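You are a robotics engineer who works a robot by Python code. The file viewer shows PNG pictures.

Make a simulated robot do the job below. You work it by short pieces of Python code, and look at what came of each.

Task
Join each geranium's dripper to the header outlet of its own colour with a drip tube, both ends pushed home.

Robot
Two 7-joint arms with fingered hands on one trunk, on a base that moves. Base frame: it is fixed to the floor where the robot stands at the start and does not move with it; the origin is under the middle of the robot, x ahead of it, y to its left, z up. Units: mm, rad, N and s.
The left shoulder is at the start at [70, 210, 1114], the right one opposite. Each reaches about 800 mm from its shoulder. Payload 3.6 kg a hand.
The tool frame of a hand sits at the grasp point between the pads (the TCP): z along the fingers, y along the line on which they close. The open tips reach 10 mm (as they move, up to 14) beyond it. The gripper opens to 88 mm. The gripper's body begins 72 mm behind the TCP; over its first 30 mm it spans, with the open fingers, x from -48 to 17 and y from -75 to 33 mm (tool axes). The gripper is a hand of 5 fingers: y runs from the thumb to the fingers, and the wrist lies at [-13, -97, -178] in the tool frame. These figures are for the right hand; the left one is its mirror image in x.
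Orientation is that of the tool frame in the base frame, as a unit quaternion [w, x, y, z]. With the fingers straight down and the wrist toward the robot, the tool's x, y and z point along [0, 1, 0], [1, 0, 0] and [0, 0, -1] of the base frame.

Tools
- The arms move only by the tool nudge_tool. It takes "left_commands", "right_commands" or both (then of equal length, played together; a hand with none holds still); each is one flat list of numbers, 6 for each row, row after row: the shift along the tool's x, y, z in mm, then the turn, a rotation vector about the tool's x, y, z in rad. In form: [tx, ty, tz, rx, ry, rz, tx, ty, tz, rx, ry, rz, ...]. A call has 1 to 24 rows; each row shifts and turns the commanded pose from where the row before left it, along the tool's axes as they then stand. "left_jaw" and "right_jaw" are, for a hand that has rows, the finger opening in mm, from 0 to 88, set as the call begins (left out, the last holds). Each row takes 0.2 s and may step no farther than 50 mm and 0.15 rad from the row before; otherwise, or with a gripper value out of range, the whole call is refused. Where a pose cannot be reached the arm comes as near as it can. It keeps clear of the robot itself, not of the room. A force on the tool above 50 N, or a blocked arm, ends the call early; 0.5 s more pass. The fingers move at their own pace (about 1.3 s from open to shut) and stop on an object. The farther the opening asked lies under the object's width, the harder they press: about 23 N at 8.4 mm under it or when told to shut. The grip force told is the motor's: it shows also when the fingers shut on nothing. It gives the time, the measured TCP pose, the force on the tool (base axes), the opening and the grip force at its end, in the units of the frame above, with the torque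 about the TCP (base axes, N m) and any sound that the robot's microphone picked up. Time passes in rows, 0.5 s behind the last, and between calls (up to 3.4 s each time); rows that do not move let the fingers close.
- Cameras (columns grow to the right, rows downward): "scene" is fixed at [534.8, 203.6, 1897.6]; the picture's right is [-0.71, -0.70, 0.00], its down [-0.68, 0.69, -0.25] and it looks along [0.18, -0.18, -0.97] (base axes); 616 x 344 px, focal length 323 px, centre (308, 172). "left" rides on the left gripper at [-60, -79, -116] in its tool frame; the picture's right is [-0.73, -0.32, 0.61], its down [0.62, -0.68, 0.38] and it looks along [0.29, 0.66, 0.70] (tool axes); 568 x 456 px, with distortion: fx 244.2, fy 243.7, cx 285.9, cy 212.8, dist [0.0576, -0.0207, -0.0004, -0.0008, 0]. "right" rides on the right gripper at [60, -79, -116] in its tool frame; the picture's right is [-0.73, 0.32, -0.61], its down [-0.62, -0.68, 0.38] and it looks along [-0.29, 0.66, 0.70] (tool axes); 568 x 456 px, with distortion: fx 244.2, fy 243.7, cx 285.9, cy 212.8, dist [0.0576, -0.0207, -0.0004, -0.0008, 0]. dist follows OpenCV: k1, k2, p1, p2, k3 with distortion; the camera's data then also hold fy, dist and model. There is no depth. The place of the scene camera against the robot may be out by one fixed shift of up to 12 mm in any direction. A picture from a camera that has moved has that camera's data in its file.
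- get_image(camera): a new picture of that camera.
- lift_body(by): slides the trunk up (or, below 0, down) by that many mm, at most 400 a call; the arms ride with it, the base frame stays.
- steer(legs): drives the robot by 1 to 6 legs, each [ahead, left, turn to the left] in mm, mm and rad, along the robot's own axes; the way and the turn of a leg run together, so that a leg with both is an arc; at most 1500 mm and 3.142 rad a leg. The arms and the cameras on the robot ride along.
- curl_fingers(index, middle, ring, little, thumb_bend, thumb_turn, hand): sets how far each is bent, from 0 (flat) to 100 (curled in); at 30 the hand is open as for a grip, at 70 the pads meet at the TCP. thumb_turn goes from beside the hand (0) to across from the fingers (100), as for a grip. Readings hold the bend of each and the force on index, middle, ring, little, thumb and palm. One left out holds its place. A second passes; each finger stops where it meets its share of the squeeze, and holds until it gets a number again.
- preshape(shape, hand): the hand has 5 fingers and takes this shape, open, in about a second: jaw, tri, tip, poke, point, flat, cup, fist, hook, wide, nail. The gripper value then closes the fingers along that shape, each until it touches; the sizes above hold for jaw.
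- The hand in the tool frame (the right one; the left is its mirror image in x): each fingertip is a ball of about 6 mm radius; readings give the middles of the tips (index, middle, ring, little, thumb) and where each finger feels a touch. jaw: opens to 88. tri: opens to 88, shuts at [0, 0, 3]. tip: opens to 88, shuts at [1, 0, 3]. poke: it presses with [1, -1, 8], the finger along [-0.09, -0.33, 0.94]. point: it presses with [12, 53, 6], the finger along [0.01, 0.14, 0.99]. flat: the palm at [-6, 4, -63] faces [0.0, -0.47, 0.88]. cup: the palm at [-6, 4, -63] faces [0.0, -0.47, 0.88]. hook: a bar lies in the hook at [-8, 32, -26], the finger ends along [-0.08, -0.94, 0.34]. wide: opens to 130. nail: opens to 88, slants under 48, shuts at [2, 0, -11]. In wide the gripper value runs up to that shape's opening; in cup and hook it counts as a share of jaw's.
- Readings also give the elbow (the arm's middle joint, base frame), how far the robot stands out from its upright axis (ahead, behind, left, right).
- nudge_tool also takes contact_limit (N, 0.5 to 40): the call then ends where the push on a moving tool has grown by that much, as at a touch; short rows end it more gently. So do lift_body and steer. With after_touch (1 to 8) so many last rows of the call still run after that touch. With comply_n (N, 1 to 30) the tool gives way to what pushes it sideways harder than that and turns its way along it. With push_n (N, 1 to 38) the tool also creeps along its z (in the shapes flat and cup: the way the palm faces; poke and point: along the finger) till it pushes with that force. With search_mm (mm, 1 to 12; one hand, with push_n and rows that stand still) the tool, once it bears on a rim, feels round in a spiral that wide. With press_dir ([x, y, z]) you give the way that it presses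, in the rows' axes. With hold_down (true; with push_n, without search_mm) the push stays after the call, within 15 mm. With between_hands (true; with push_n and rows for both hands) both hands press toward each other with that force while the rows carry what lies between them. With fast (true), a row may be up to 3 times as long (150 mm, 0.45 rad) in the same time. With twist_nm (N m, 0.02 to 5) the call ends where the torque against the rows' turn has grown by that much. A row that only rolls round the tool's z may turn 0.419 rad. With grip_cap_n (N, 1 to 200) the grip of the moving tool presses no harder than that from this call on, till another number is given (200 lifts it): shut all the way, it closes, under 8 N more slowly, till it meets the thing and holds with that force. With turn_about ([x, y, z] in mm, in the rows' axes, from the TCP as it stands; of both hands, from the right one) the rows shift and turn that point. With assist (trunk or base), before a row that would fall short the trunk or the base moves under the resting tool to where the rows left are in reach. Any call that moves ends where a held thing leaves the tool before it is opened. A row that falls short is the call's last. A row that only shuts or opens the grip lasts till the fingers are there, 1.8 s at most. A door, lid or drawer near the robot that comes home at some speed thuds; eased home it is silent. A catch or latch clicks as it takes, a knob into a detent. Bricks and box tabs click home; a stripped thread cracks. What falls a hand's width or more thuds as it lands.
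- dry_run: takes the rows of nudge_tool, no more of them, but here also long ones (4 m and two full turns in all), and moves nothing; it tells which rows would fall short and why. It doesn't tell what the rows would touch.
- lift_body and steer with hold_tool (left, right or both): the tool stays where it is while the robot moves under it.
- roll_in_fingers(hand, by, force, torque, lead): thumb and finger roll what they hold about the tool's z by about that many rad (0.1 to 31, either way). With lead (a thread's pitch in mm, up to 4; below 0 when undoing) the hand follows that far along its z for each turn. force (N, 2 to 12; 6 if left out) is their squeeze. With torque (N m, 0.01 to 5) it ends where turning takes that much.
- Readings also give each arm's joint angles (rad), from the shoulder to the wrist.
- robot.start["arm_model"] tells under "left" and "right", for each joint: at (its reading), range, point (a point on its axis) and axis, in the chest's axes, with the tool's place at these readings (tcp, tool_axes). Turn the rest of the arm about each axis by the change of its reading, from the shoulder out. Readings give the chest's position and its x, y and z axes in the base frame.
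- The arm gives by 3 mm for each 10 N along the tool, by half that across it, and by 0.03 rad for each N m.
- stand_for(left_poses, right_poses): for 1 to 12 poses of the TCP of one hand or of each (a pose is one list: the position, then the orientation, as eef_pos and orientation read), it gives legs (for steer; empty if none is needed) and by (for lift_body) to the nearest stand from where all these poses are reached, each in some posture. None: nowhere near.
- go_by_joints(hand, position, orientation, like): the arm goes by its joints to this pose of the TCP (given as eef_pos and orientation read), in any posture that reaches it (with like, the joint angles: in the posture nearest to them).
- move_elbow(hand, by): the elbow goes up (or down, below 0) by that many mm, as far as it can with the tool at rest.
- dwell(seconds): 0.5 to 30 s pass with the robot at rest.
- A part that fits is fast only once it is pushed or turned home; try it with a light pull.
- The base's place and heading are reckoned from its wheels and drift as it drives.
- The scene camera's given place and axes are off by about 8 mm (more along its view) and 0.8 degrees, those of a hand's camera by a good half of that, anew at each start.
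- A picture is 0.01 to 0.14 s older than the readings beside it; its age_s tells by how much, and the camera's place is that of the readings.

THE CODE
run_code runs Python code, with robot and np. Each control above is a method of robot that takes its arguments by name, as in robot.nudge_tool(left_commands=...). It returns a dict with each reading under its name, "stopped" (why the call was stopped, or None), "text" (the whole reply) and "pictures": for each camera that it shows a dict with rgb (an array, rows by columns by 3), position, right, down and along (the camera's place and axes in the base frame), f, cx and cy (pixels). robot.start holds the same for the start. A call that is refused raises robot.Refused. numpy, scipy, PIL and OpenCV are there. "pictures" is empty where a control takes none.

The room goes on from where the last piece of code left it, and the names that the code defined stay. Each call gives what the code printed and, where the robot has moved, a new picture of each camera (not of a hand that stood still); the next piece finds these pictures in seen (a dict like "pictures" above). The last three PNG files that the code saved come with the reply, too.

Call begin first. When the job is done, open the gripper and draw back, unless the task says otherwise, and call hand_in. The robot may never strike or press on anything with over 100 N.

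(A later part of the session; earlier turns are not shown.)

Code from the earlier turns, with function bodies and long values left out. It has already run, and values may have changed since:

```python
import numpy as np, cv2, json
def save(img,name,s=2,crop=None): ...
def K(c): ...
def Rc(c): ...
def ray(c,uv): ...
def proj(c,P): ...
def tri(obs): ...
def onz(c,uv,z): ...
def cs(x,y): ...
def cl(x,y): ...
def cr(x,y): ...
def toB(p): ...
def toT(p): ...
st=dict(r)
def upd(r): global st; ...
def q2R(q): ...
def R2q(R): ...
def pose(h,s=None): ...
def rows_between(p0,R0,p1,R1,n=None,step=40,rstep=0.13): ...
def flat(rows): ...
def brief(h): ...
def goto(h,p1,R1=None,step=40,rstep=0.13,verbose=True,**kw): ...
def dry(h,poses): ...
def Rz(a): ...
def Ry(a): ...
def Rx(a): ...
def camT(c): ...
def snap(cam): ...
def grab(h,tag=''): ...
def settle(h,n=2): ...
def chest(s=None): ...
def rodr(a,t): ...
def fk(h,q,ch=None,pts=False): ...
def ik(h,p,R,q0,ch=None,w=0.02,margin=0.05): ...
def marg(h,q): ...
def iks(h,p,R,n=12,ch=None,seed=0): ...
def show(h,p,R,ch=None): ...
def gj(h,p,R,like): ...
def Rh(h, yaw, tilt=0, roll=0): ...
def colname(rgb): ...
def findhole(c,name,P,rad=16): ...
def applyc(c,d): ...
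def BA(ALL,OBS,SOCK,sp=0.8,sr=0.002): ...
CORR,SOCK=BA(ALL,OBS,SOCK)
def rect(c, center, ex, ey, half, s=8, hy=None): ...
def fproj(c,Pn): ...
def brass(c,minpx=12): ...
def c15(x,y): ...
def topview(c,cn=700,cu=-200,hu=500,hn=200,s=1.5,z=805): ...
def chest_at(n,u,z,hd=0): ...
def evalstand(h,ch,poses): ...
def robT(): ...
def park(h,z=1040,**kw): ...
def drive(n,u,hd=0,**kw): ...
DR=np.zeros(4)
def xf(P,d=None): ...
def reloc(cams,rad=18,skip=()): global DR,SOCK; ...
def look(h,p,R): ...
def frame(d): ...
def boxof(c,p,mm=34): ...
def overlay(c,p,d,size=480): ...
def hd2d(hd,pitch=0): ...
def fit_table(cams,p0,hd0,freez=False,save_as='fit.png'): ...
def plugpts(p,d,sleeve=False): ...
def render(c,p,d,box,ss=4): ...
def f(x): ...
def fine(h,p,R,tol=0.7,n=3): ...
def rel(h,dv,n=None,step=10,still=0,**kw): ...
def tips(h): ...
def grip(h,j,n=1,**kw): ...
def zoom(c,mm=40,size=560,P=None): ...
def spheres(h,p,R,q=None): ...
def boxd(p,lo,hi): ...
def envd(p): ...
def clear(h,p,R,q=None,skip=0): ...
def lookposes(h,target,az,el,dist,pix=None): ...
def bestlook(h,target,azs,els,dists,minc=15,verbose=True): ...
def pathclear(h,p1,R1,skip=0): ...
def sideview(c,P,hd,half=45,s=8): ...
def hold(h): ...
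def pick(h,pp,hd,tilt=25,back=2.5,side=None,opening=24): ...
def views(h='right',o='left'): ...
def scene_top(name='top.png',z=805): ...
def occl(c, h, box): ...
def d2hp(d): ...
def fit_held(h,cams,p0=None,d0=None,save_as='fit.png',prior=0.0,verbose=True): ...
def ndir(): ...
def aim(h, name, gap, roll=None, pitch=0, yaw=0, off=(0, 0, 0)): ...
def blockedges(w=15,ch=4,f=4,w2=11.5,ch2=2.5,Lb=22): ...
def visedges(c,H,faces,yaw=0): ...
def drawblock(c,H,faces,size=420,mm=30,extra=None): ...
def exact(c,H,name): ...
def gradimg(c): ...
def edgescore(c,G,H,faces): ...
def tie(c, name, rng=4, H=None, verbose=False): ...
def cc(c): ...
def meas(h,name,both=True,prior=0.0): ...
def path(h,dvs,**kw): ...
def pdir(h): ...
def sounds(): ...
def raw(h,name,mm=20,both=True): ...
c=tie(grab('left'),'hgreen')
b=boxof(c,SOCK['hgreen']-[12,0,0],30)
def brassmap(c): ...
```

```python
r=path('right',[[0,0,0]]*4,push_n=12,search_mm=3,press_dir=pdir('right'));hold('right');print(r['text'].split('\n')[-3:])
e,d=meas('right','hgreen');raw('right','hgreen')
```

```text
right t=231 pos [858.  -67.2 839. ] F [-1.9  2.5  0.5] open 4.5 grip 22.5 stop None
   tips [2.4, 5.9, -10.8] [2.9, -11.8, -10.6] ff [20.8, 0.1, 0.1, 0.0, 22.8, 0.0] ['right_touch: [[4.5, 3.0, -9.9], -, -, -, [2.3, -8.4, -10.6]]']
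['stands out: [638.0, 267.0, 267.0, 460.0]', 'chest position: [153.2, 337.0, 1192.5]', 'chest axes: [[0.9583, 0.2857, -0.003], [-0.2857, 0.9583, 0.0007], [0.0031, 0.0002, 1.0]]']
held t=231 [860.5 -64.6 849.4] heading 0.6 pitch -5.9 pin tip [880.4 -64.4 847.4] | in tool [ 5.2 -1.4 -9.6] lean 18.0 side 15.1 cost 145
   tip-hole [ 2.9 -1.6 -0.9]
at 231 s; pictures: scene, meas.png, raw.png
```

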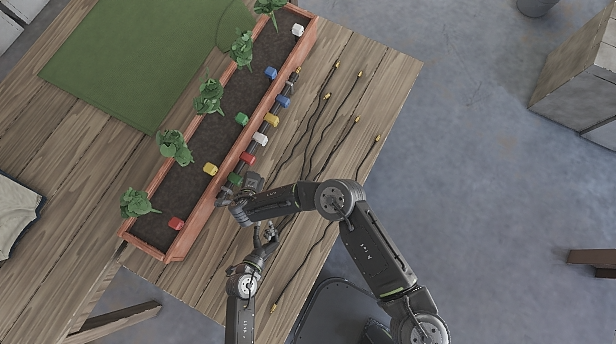

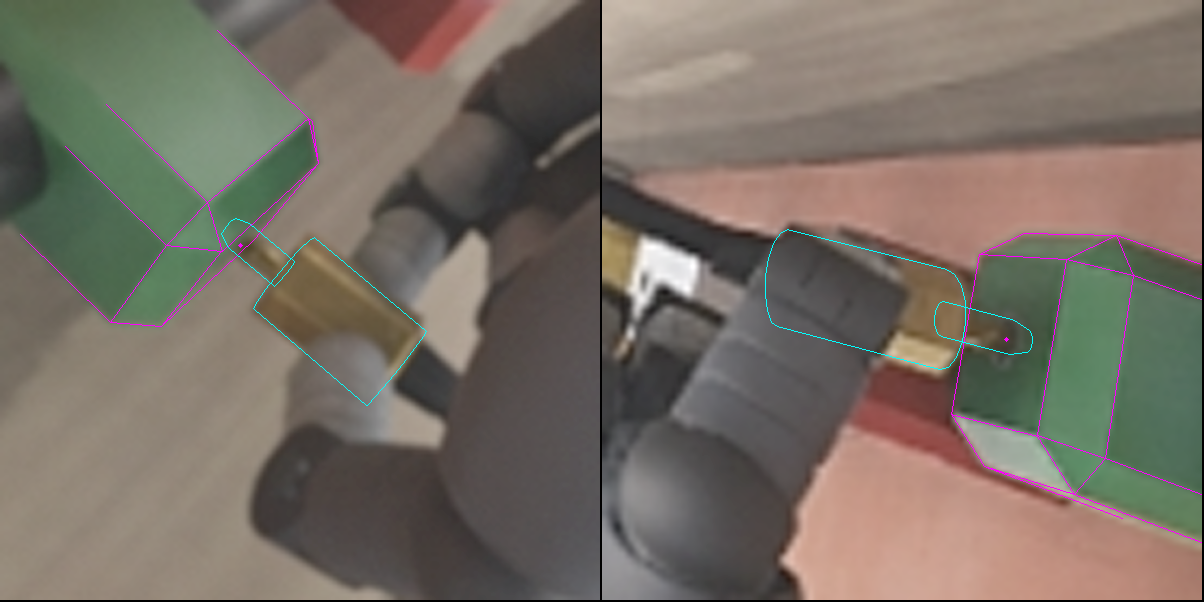

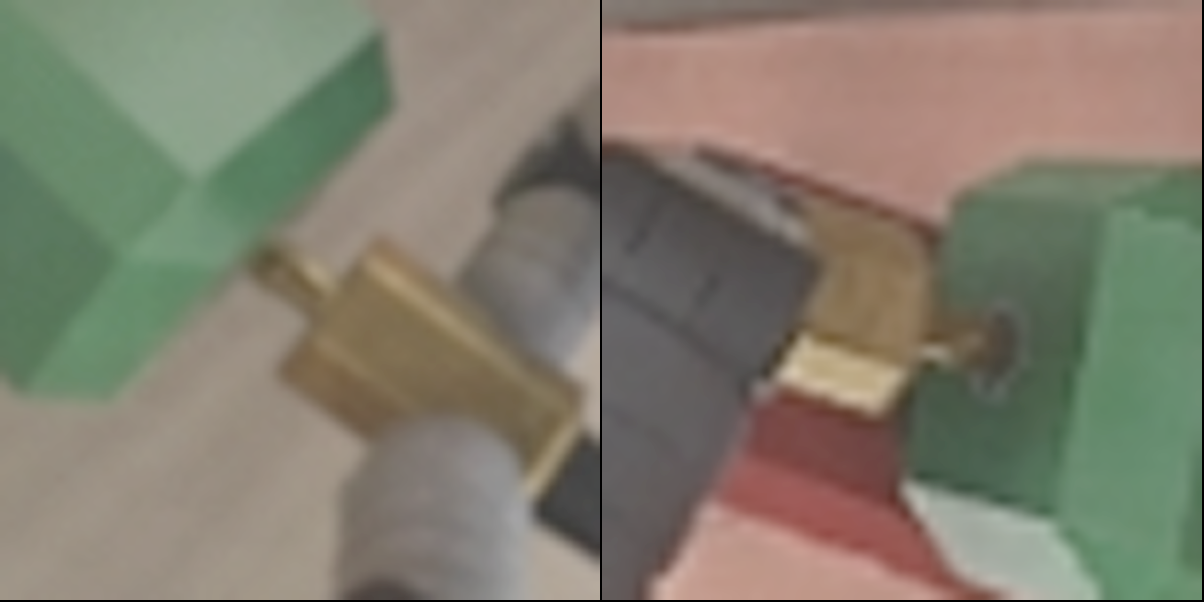

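```python
STD=set(l.split(':')[0] for l in robot.start['text'].split('\n'))
def extra(r=None):
    r=r or st
    print('   ',[l for l in r['text'].split('\n') if l.split(':')[0] not in STD and 'joints allow' not in l])
extra(r);print([k for k in r if k not in robot.start])
r=path('right',[[0,0.5,-0.4]]*3+[[0,0,0]]*8,push_n=15,press_dir=pdir('right'));extra(r)
e,d=meas('right','hgreen');raw('right','hgreen')
```

```text
['left_mean force: [0.01, -0.05, -0.06]', 'right_mean force: [-5.67, -1.45, -1.14]', 'right_touch: [[4.5, 3.0, -9.9], -, -, -, [2.3, -8.4, -10.6]]', 'the right tool went since the first touch: [2.1, -1.5, 1.2]']
['left_mean force', 'right_mean force', 'right_touch', "right joints allow a turn about the tool's z of", 'the right tool went since the first touch']
right t=234 pos [860.9 -66.9 839.1] F [-14.    0.7  -0.8] open 4.5 grip 23.3 stop None
    ['left_mean force: [0.07, 0.19, -0.01]', 'right_mean force: [-12.66, -3.53, -0.48]', 'right_touch: [[3.4, 3.8, -9.6], -, -, -, [1.0, -9.2, -12.0]]']
held t=234 [860.  -63.3 850.3] heading -7.5 pitch -13.5 pin tip [879.3 -65.9 845.6] | in tool [  2.4  -3.2 -11.1] lean 27.0 side 22.0 cost 118
   tip-hole [ 1.7 -3.1 -2.6]
at 234 s; pictures: scene, meas.png, raw.png
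```

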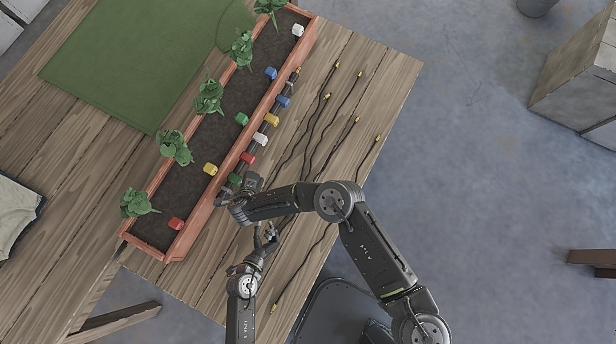

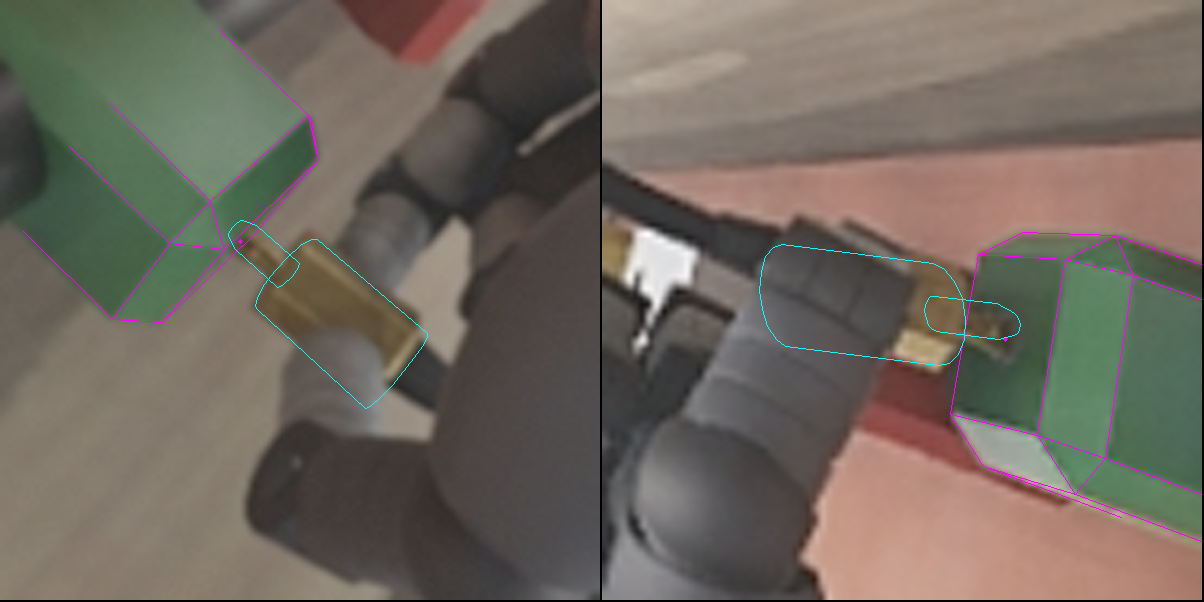

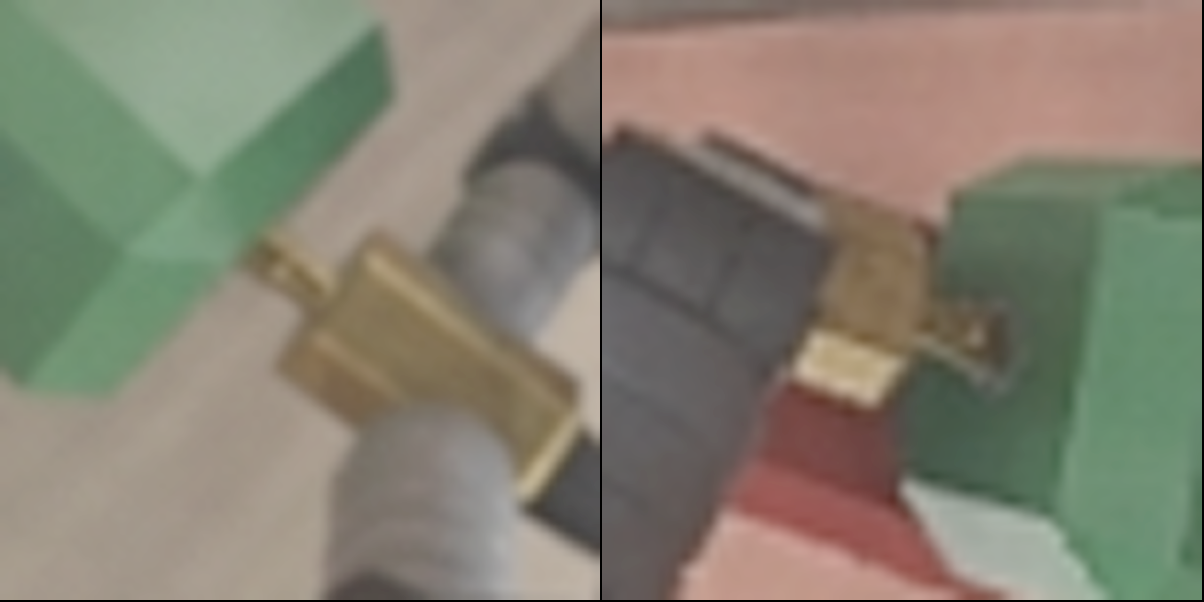

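```python
def ideal(h,name,depth,both=True,mm=30,fn='ideal.png'):
    o='left' if h=='right' else 'right';ims=[];H=SOCK[name];d=ndir();p=H+(depth-20)*d
    for k in ([h,o] if both else [h]):
        c=tie(grab(k),name);x0,y0,x1,y1=boxof(c,H-[20,0,0],mm);size=750;s=size/max(x1-x0,y1-y0)
        im=cv2.resize(np.ascontiguousarray(c['rgb'][y0:y1,x0:x1]),None,fx=s,fy=s,interpolation=cv2.INTER_CUBIC)
        im=(255*(im/255.)**0.6).astype(np.uint8)
        tr=lambda P:((fproj(c,P)-[x0,y0]+0.5)*s-0.5).round().astype(np.int32)
        cv2.circle(im,tuple(tr(H)[0].tolist()),2,(255,0,255),-1)
        for Pn in plugpts(p,d,True): cv2.polylines(im,[cv2.convexHull(tr(Pn))],True,(0,255,255),1)
        out=np.zeros((size+2,size+2,3),np.uint8);out[:im.shape[0],:im.shape[1]]=im;ims.append(out)
    save(np.hstack(ims),fn,1)
upd(robot.dwell(seconds=0.5));brief('right');extra()
ideal('right','hgreen',2.5)
```

```text
right t=234 pos [860.9 -66.9 839.1] F [-12.6   0.8  -0.1] open 4.5 grip 22.4 stop None
    ['left_mean force: [0.47, 0.26, -0.07]', 'right_mean force: [-13.03, -3.06, -0.9]', 'right_touch: [[4.3, 3.3, -9.7], -, -, -, [0.8, -9.2, -11.9]]']
at 234 s; pictures: scene, ideal.png
```

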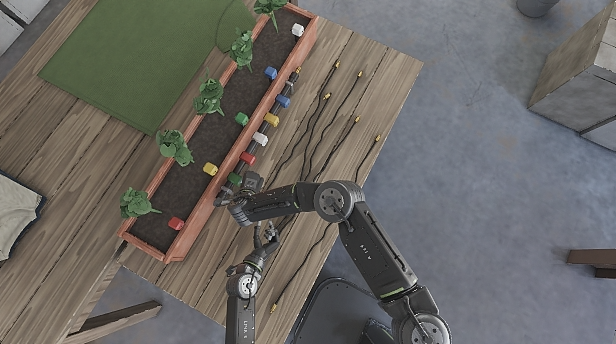

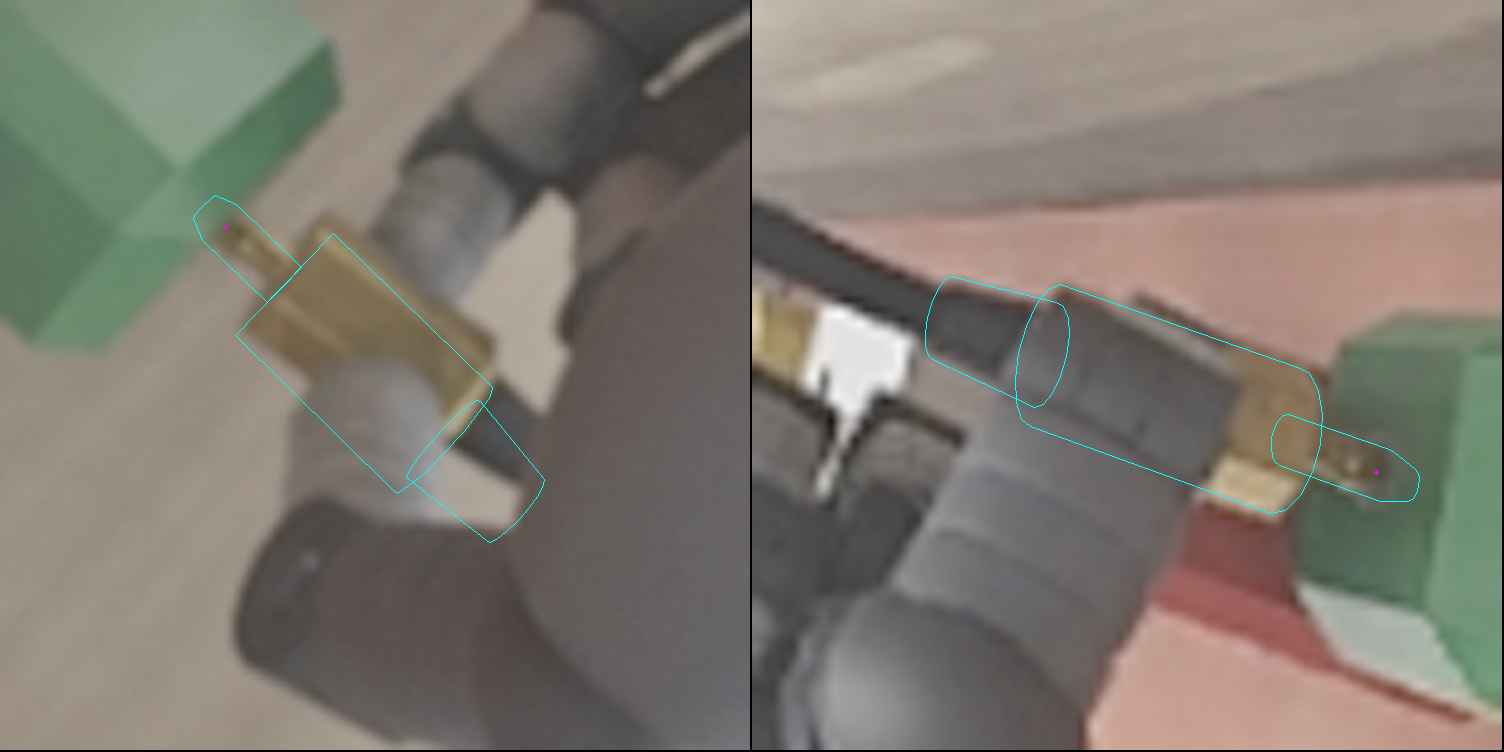

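```python
r=path('right',[[0,0.6,0]]*4+[[0,0,0]]*4,push_n=14,press_dir=pdir('right'));extra(r)
ideal('right','hgreen',2.5)
```

```text
right t=236 pos [859.9 -66.7 839.4] F [-13.4  -2.2   0. ] open 5.0 grip 22.5 stop None
    ['left_mean force: [-0.14, 0.2, 0.17]', 'right_mean force: [-12.05, -6.5, -0.29]', 'right_touch: [[3.9, 4.2, -9.7], -, -, -, [2.4, -8.0, -11.4]]']
at 236 s; pictures: scene, ideal.png
```

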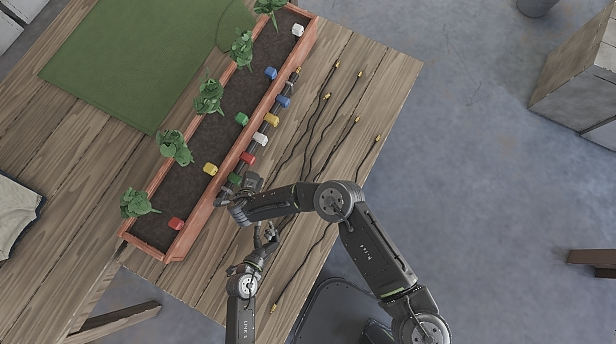

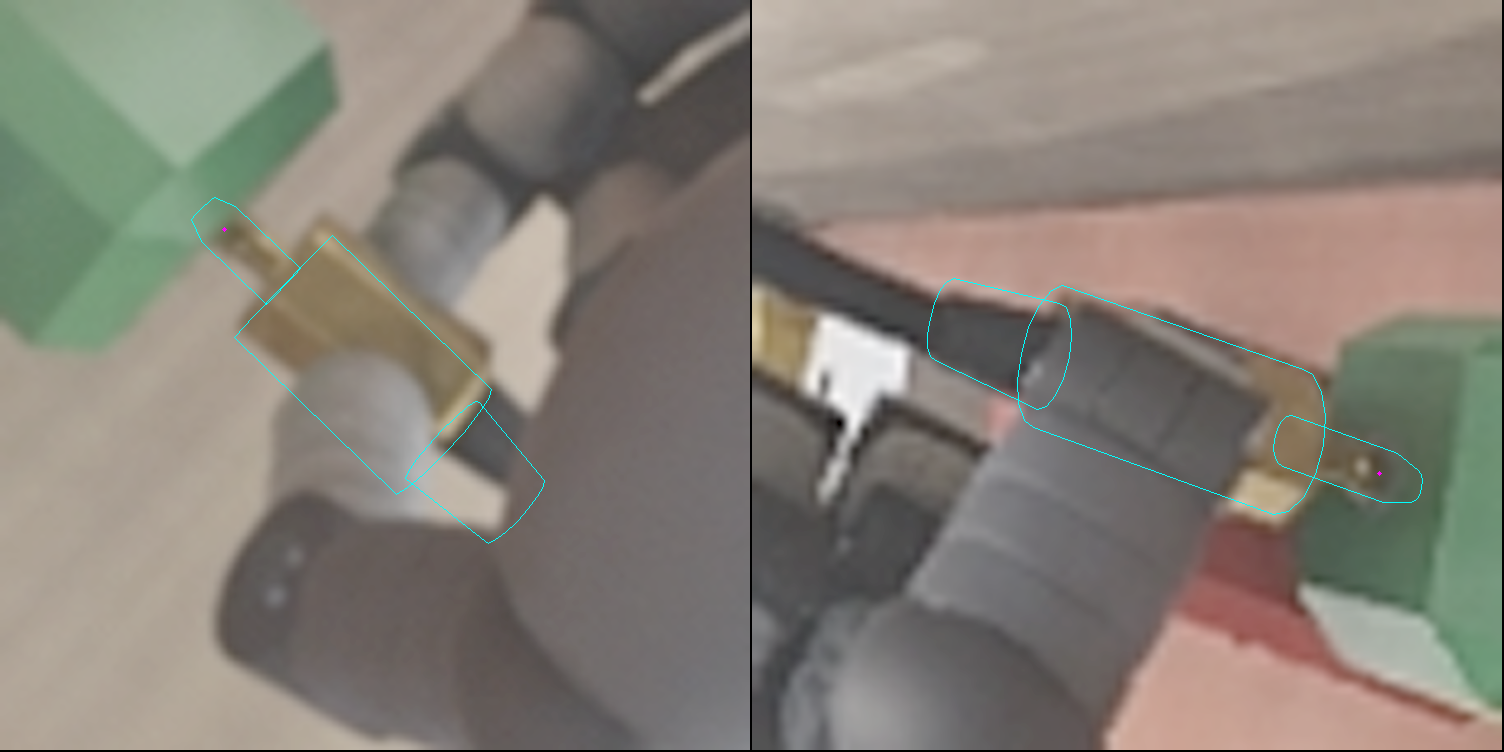

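```python
r=path('right',[[0,0.5,0]]*2+[[0,0,0]]*8,push_n=21,press_dir=pdir('right'));extra(r)
ideal('right','hgreen',2.5)
```

```text
right t=238 pos [868.6 -65.2 838.2] F [-14.4  -1.1  -1.6] open 4.3 grip 22.7 stop None
    ['left_mean force: [-0.1, 0.2, -0.17]', 'right_mean force: [-12.78, -5.6, -1.25]', 'right_touch: [[3.8, 4.1, -10.0], -, -, -, [3.3, -7.9, -12.7]]']
at 238 s; pictures: scene, right, ideal.png
```

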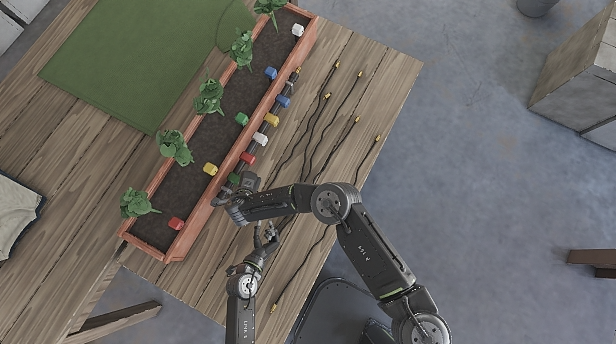

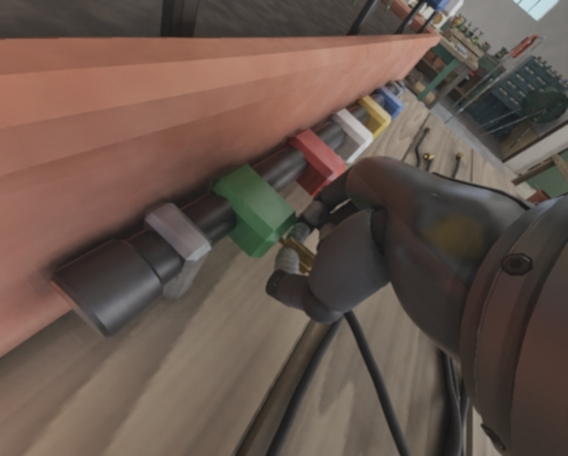

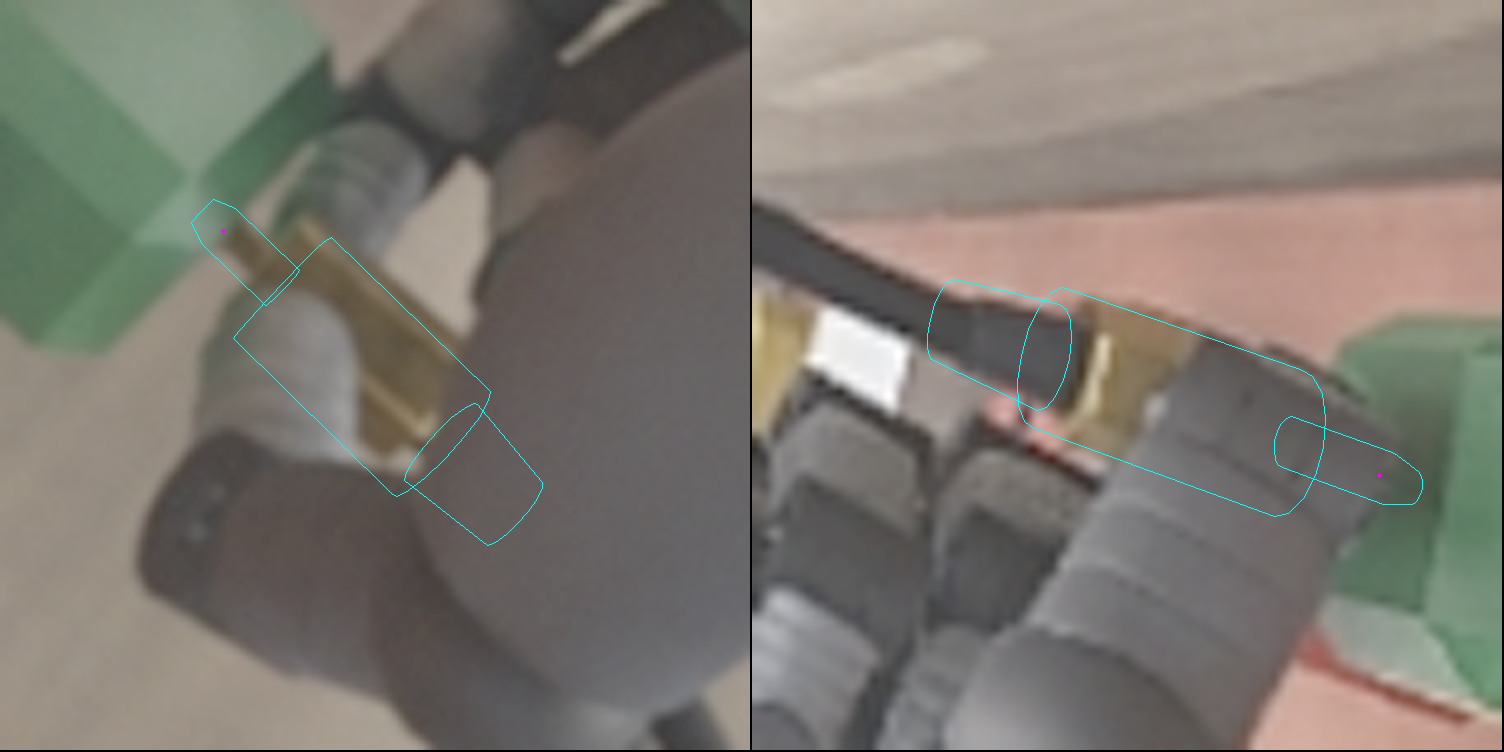

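```python
r=path('right',[[-0.8,-0.1,-0.1]]*4+[[0,0,0]]*2);extra(r)
grip('right',20,n=3)
rel('right',[-15,0,0],n=3,still=1)
ideal('right','hgreen',4.5)
```

```text
right t=240 pos [868.4 -65.3 838.1] F [-7.5 -1.2 -0.3] open 4.4 grip 23.0 stop None
    ['left_mean force: [-0.04, 0.06, -0.3]', 'right_mean force: [-7.51, -2.68, -0.21]', 'right_touch: [[3.8, 3.6, -9.4], -, -, -, [2.9, -8.1, -12.3]]']
right t=242 pos [868.9 -65.3 837.9] F [-0.1  1.1  0.4] open 21.8 grip 0.1 stop None
   tips [2.2, 16.6, -9.7] [1.6, -16.7, -12.4] ff [0.0, 0.1, 0.0, 0.0, 0.1, 0.0]
right t=243 pos [853.5 -63.5 839.2] F [ 0.1 -0.1 -0.1] open 21.4 grip 0.0 stop None
at 243 s; pictures: scene, right, ideal.png
```

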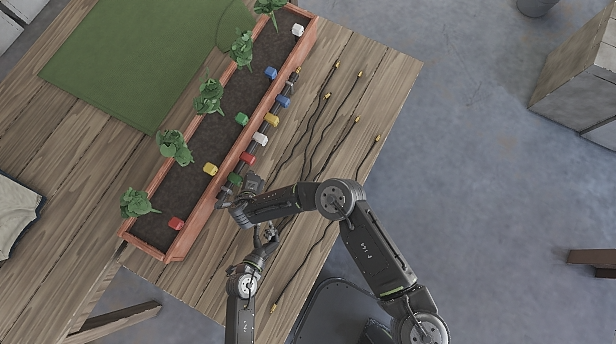

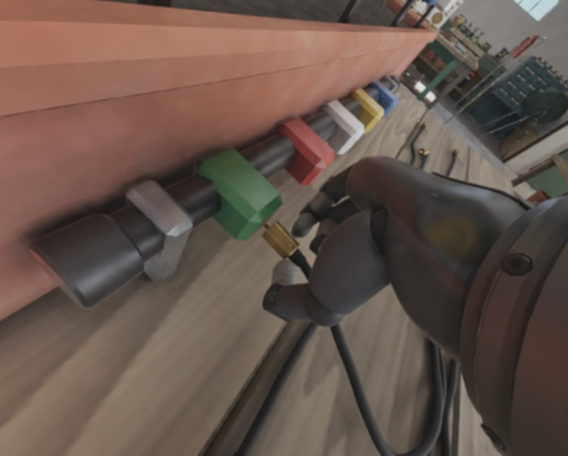

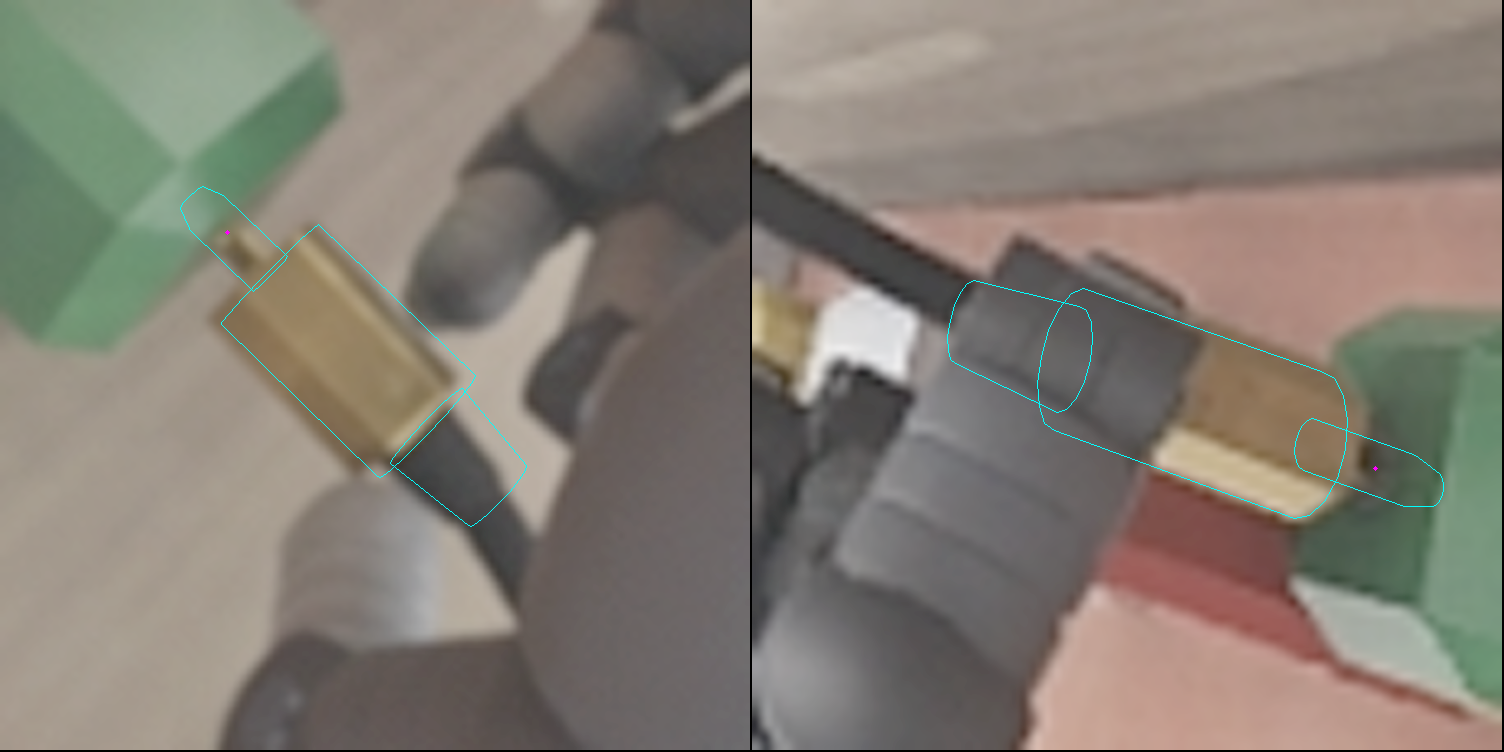

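```python
def NCof(h): return np.array([2.7*(1 if h=='right' else -1),-2,-11.0])
def behind(h,name,depth,tilt=15,roll=0,yaw=0,back=8.5,off=(0,0,0)):
    s=1 if h=='right' else -1
    R=Rh(h,s*np.degrees(DR[3])+yaw,tilt,roll)
    return SOCK[name]+(depth-30-back)*ndir()+np.array(off,float)-R@NCof(h),R
p,R=behind('right','hgreen',5.3,15,0,3,off=(0,0.5,0))
q,e,er,_=ik('right',p,R,np.array(st['right_joint angles']));print(np.round([envd(a)-r for a,r in spheres('right',p,R,q)]),clear('right',p,R,q),np.round(q,2))
grip('right',26);goto('right',p,R,step=4,rstep=0.07)
ideal('right','hgreen',5.3,fn='a.png')
grip('right',0,n=8,grip_cap_n=8);extra()
ideal('right','hgreen',5.3)
```

```text
[ 12.  19.  24.  43.  71.  24.  57. 123. 185. 250. 306.] (np.float64(11.998181949770355), np.float64(34.595597491024066)) [ 1.5  0.6 -2.1  1.3  1.  -1.3  2.6]
right t=243 pos [853.5 -63.5 839.1] F [ 0.5 -0.6 -0.6] open 25.3 grip 0.1 stop None
   tips [2.3, 18.7, -9.1] [1.3, -20.1, -12.2] ff [0.0, 0.0, 0.0, 0.1, 0.0, 0.0]
right t=244 pos [846.9 -65.3 838.4] F [-0.7 -0.6  0.2] open 25.4 grip 0.1 stop None
   err [ 2.3 -0.9  1.5] rot 0.005
right t=248 pos [845.9 -64.6 836.6] F [-2.1 -0.3 -1.1] open 1.1 grip 6.8 stop None
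   tips [3.2, 3.7, -9.9] [1.5, -12.2, -11.3] ff [4.1, 0.0, 0.1, 0.1, 3.6, 0.0]
    ['left_mean force: [0.01, 0.02, -0.19]', 'right_mean force: [-0.7, 0.16, 0.08]', 'right_touch: [[4.2, 0.2, -10.5], -, -, -, [1.9, -6.5, -11.2]]']
at 248 s; pictures: scene, right, a.png, ideal.png
```

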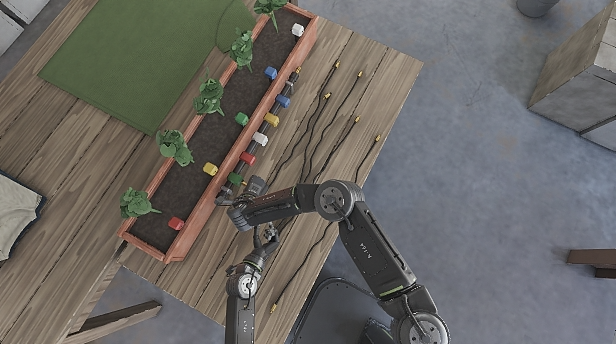

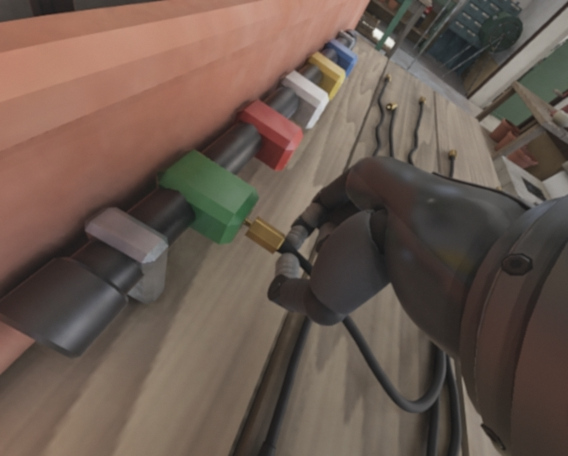

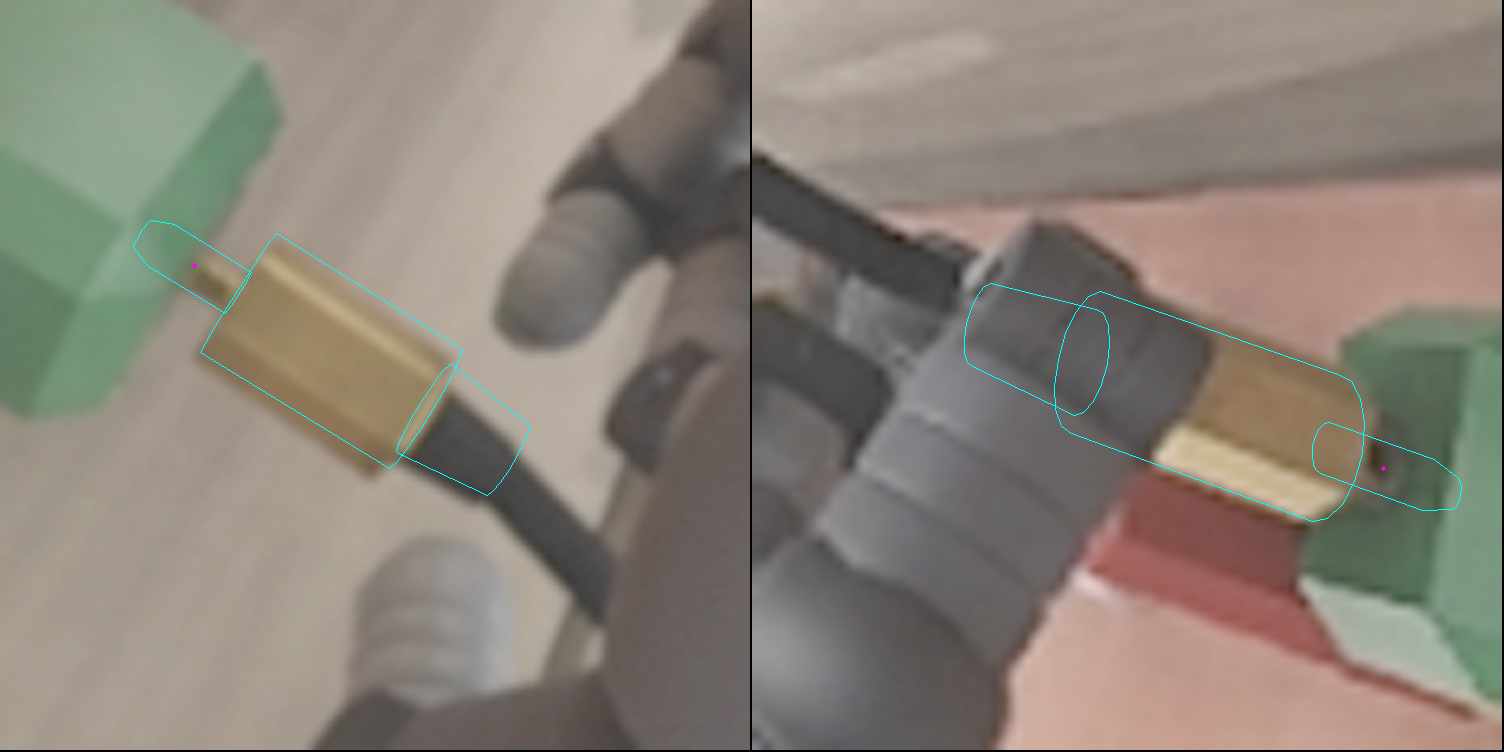

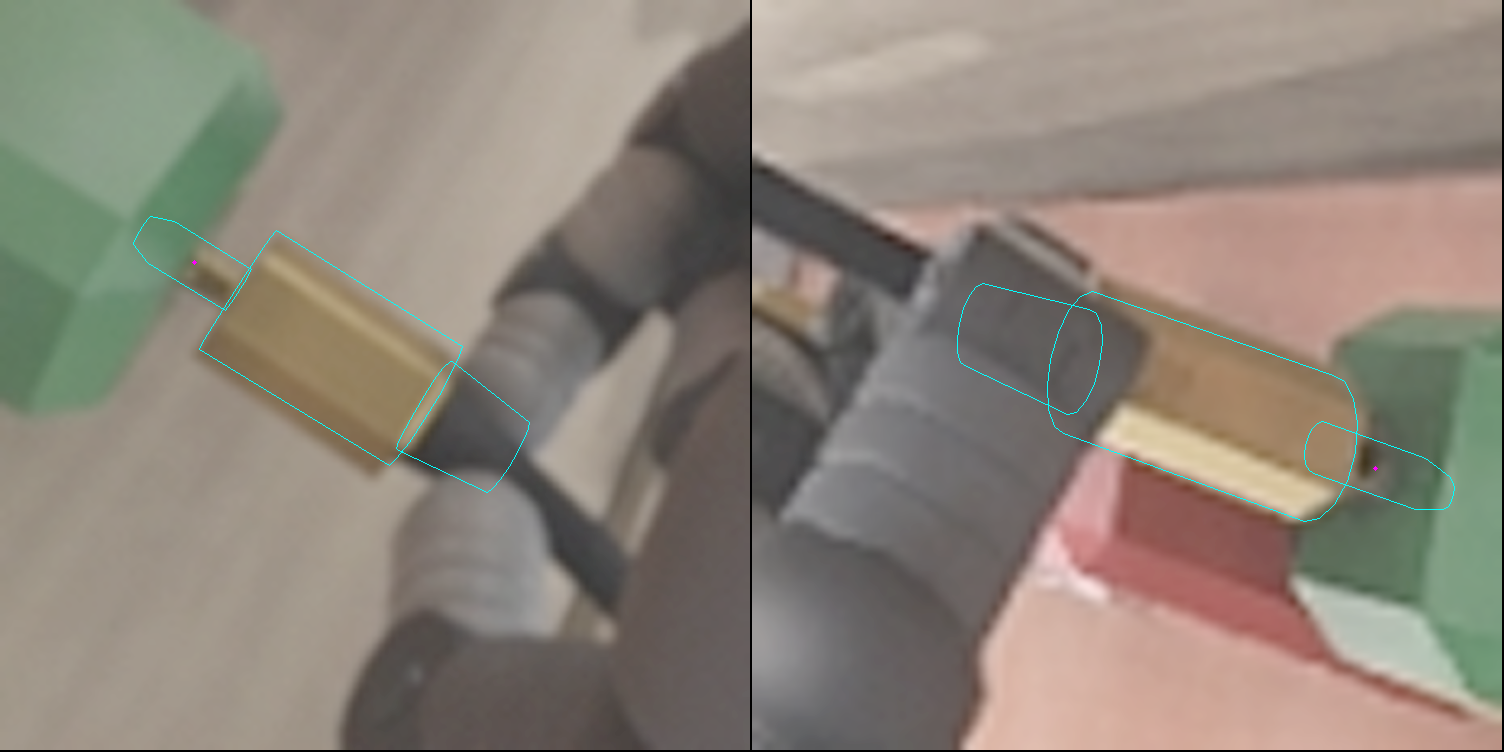

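```python
grip('right',0,n=3,grip_cap_n=20)
for i in range(6):
    r=path('right',[[1,0,0]]*2+[[0,0,0]]*2);extra(r)
    if toT(st['right_contact_force'])[0]<-24 or r['stopped']: break
ideal('right','hgreen',10)
```

```text
right t=249 pos [845.8 -64.7 836.5] F [-1.3 -0.2 -0.3] open 0.8 grip 20.2 stop None
   tips [3.2, 3.7, -9.9] [1.7, -11.1, -11.8] ff [10.2, 0.0, 0.0, 0.1, 8.2, 0.1]
right t=250 pos [846.8 -65.3 836.9] F [-5.9  0.3  0.6] open 0.9 grip 20.2 stop None
    ['left_mean force: [0.0, -0.34, 0.38]', 'right_mean force: [-5.32, -1.2, 0.53]', 'right_touch: [[3.2, 1.0, -10.9], -, -, -, [1.8, -5.5, -12.0]]']
right t=251 pos [846.6 -66.6 835.8] F [-10.7  -0.6   1.1] open 0.9 grip 20.0 stop None
    ['left_mean force: [0.23, 0.04, 0.27]', 'right_mean force: [-9.58, -3.0, -0.33]', 'right_touch: [[4.4, 0.6, -11.1], -, -, -, [1.8, -5.8, -12.5]]']
right t=252 pos [847.  -66.1 835.7] F [-12.6  -0.6  -0.6] open 0.9 grip 19.9 stop None
    ['left_mean force: [-0.45, -0.31, 0.05]', 'right_mean force: [-12.12, -4.16, -0.06]', 'right_touch: [[4.3, 0.9, -11.4], -, -, -, [1.1, -6.3, -11.9]]']
right t=253 pos [852.1 -64.6 832. ] F [-7.1 -1.5  0.8] open 0.0 grip 20.2 stop None
    ['left_mean force: [-0.17, 0.0, 0.17]', 'right_mean force: [-6.9, -2.7, -0.5]']
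right t=254 pos [852.8 -65.9 832.1] F [-8.4  0.3  0.2] open 0.0 grip 19.7 stop None
    ['left_mean force: [0.09, 0.25, -0.23]', 'right_mean force: [-7.58, -2.45, 0.38]']
right t=255 pos [855.7 -67.4 830.6] F [-8.8 -2.7 -4.4] open 0.0 grip 20.0 stop None
    ['left_mean force: [-0.33, -0.26, 0.09]', 'right_mean force: [-9.05, -4.85, -3.42]', 'right_touch: [[4.1, -1.1, -12.5], -, -, -, -]']
at 255 s; pictures: scene, right, ideal.png
```

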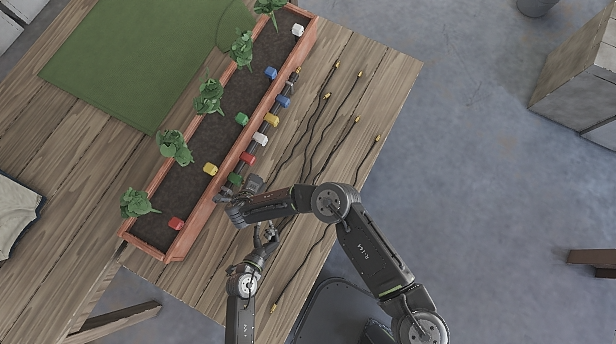

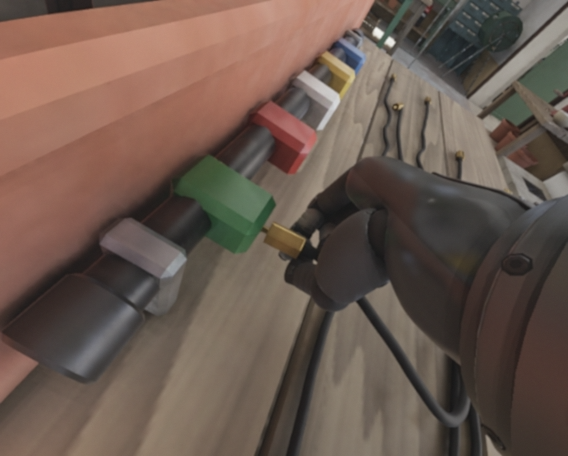

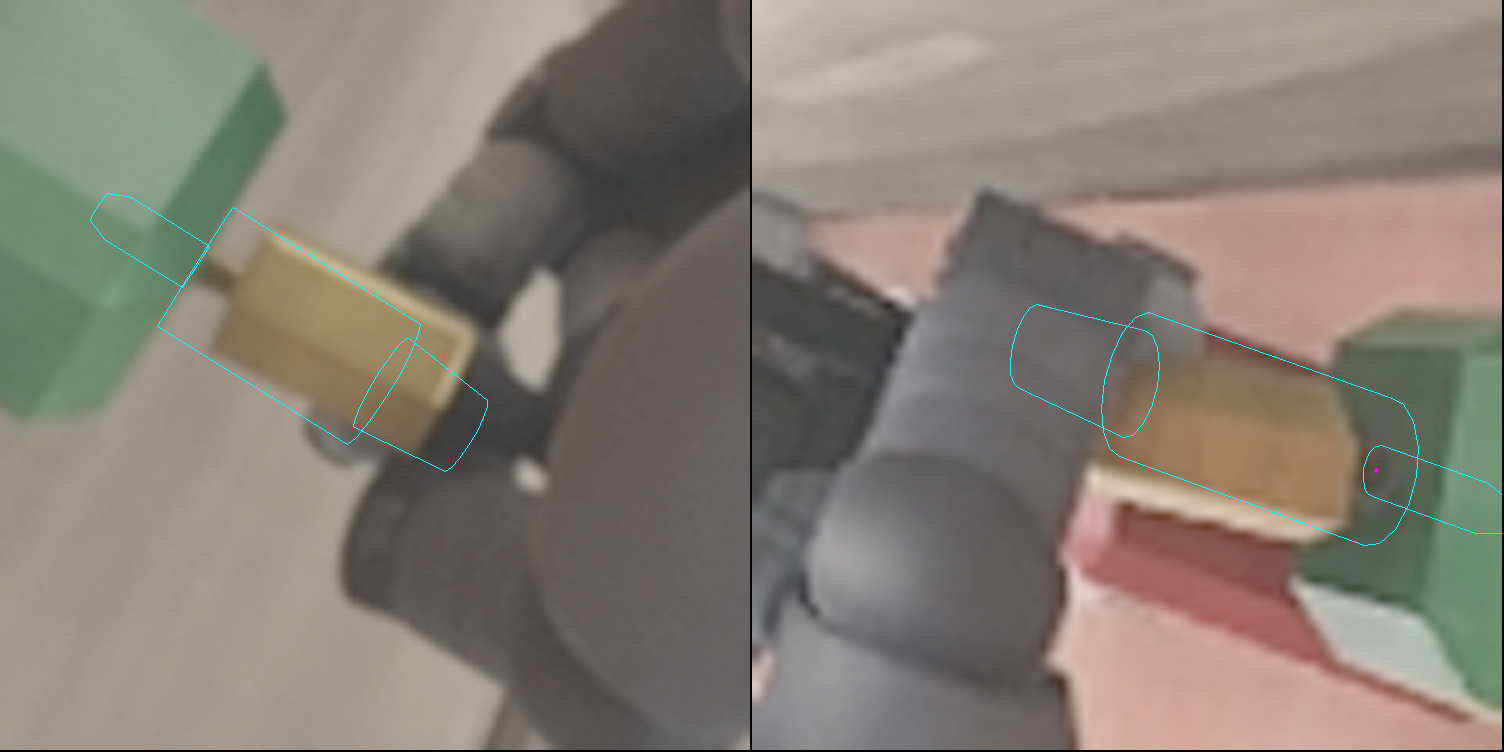

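```python
path('right',[[-2,0,0]]*5)
grip('right',26,n=2)
p,R=behind('right','hgreen',5.3,15,0,3,back=9,off=(0,0.5,2.5))
fine('right',p,R);settle('right');print(pose('right')[0]-p,tips('right')[[0,4]])
def tipview(h,name,depth,both=True,mm=30,fn='ideal.png',size=750):
    o='left' if h=='right' else 'right';ims=[];H=SOCK[name];d=ndir();p=H+(depth-20)*d
    for k in ([h,o] if both else [h]):
        c0=grab(k);c=tie(c0,name,verbose=True);x0,y0,x1,y1=boxof(c,H-[20,0,0],mm);s=size/max(x1-x0,y1-y0)
        im=cv2.resize(np.ascontiguousarray(c['rgb'][y0:y1,x0:x1]),None,fx=s,fy=s,interpolation=cv2.INTER_CUBIC)
        im=(255*(im/255.)**0.6).astype(np.uint8)
        tr=lambda P:((fproj(c,P)-[x0,y0]+0.5)*s-0.5).round().astype(np.int32)
        cv2.circle(im,tuple(tr(H)[0].tolist()),2,(255,0,255),-1)
        for Pn in plugpts(p,d,True): cv2.polylines(im,[cv2.convexHull(tr(Pn))],True,(0,255,255),1)
        for t in tips(h)[[0,4]]:
            cv2.circle(im,tuple(tr(t)[0].tolist()),int(6*244/((t-c['position'])@Rc(c))[2]*s),(255,255,0),1)
        out=np.zeros((size+2,size+2,3),np.uint8);out[:im.shape[0],:im.shape[1]]=im;ims.append(out)
    save(np.hstack(ims),fn,1)
tipview('right','hgreen',5.3)
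```

```text
right t=257 pos [848.2 -66.6 832.8] F [-1.9 -2.2 -0.8] open 0.0 grip 19.7 stop None
right t=258 pos [848.  -65.6 835.4] F [-0.  -0.1 -0.6] open 28.0 grip 0.1 stop None
   tips [2.2, 19.2, -10.0] [2.2, -21.1, -10.7] ff [0.1, 0.0, 0.0, 0.1, 0.1, 0.0]
[-0.3  0.1 -0.1] [[844.5 -83.4 849.6]
 [841.2 -44.  849.9]]
tie right [ 1. -1.] mm [ 0.2  0.7 -0.5]
tie left [2.1 2.1] mm [-1.5 -0.6 -1.1]
at 260 s; pictures: scene, right, ideal.png
```

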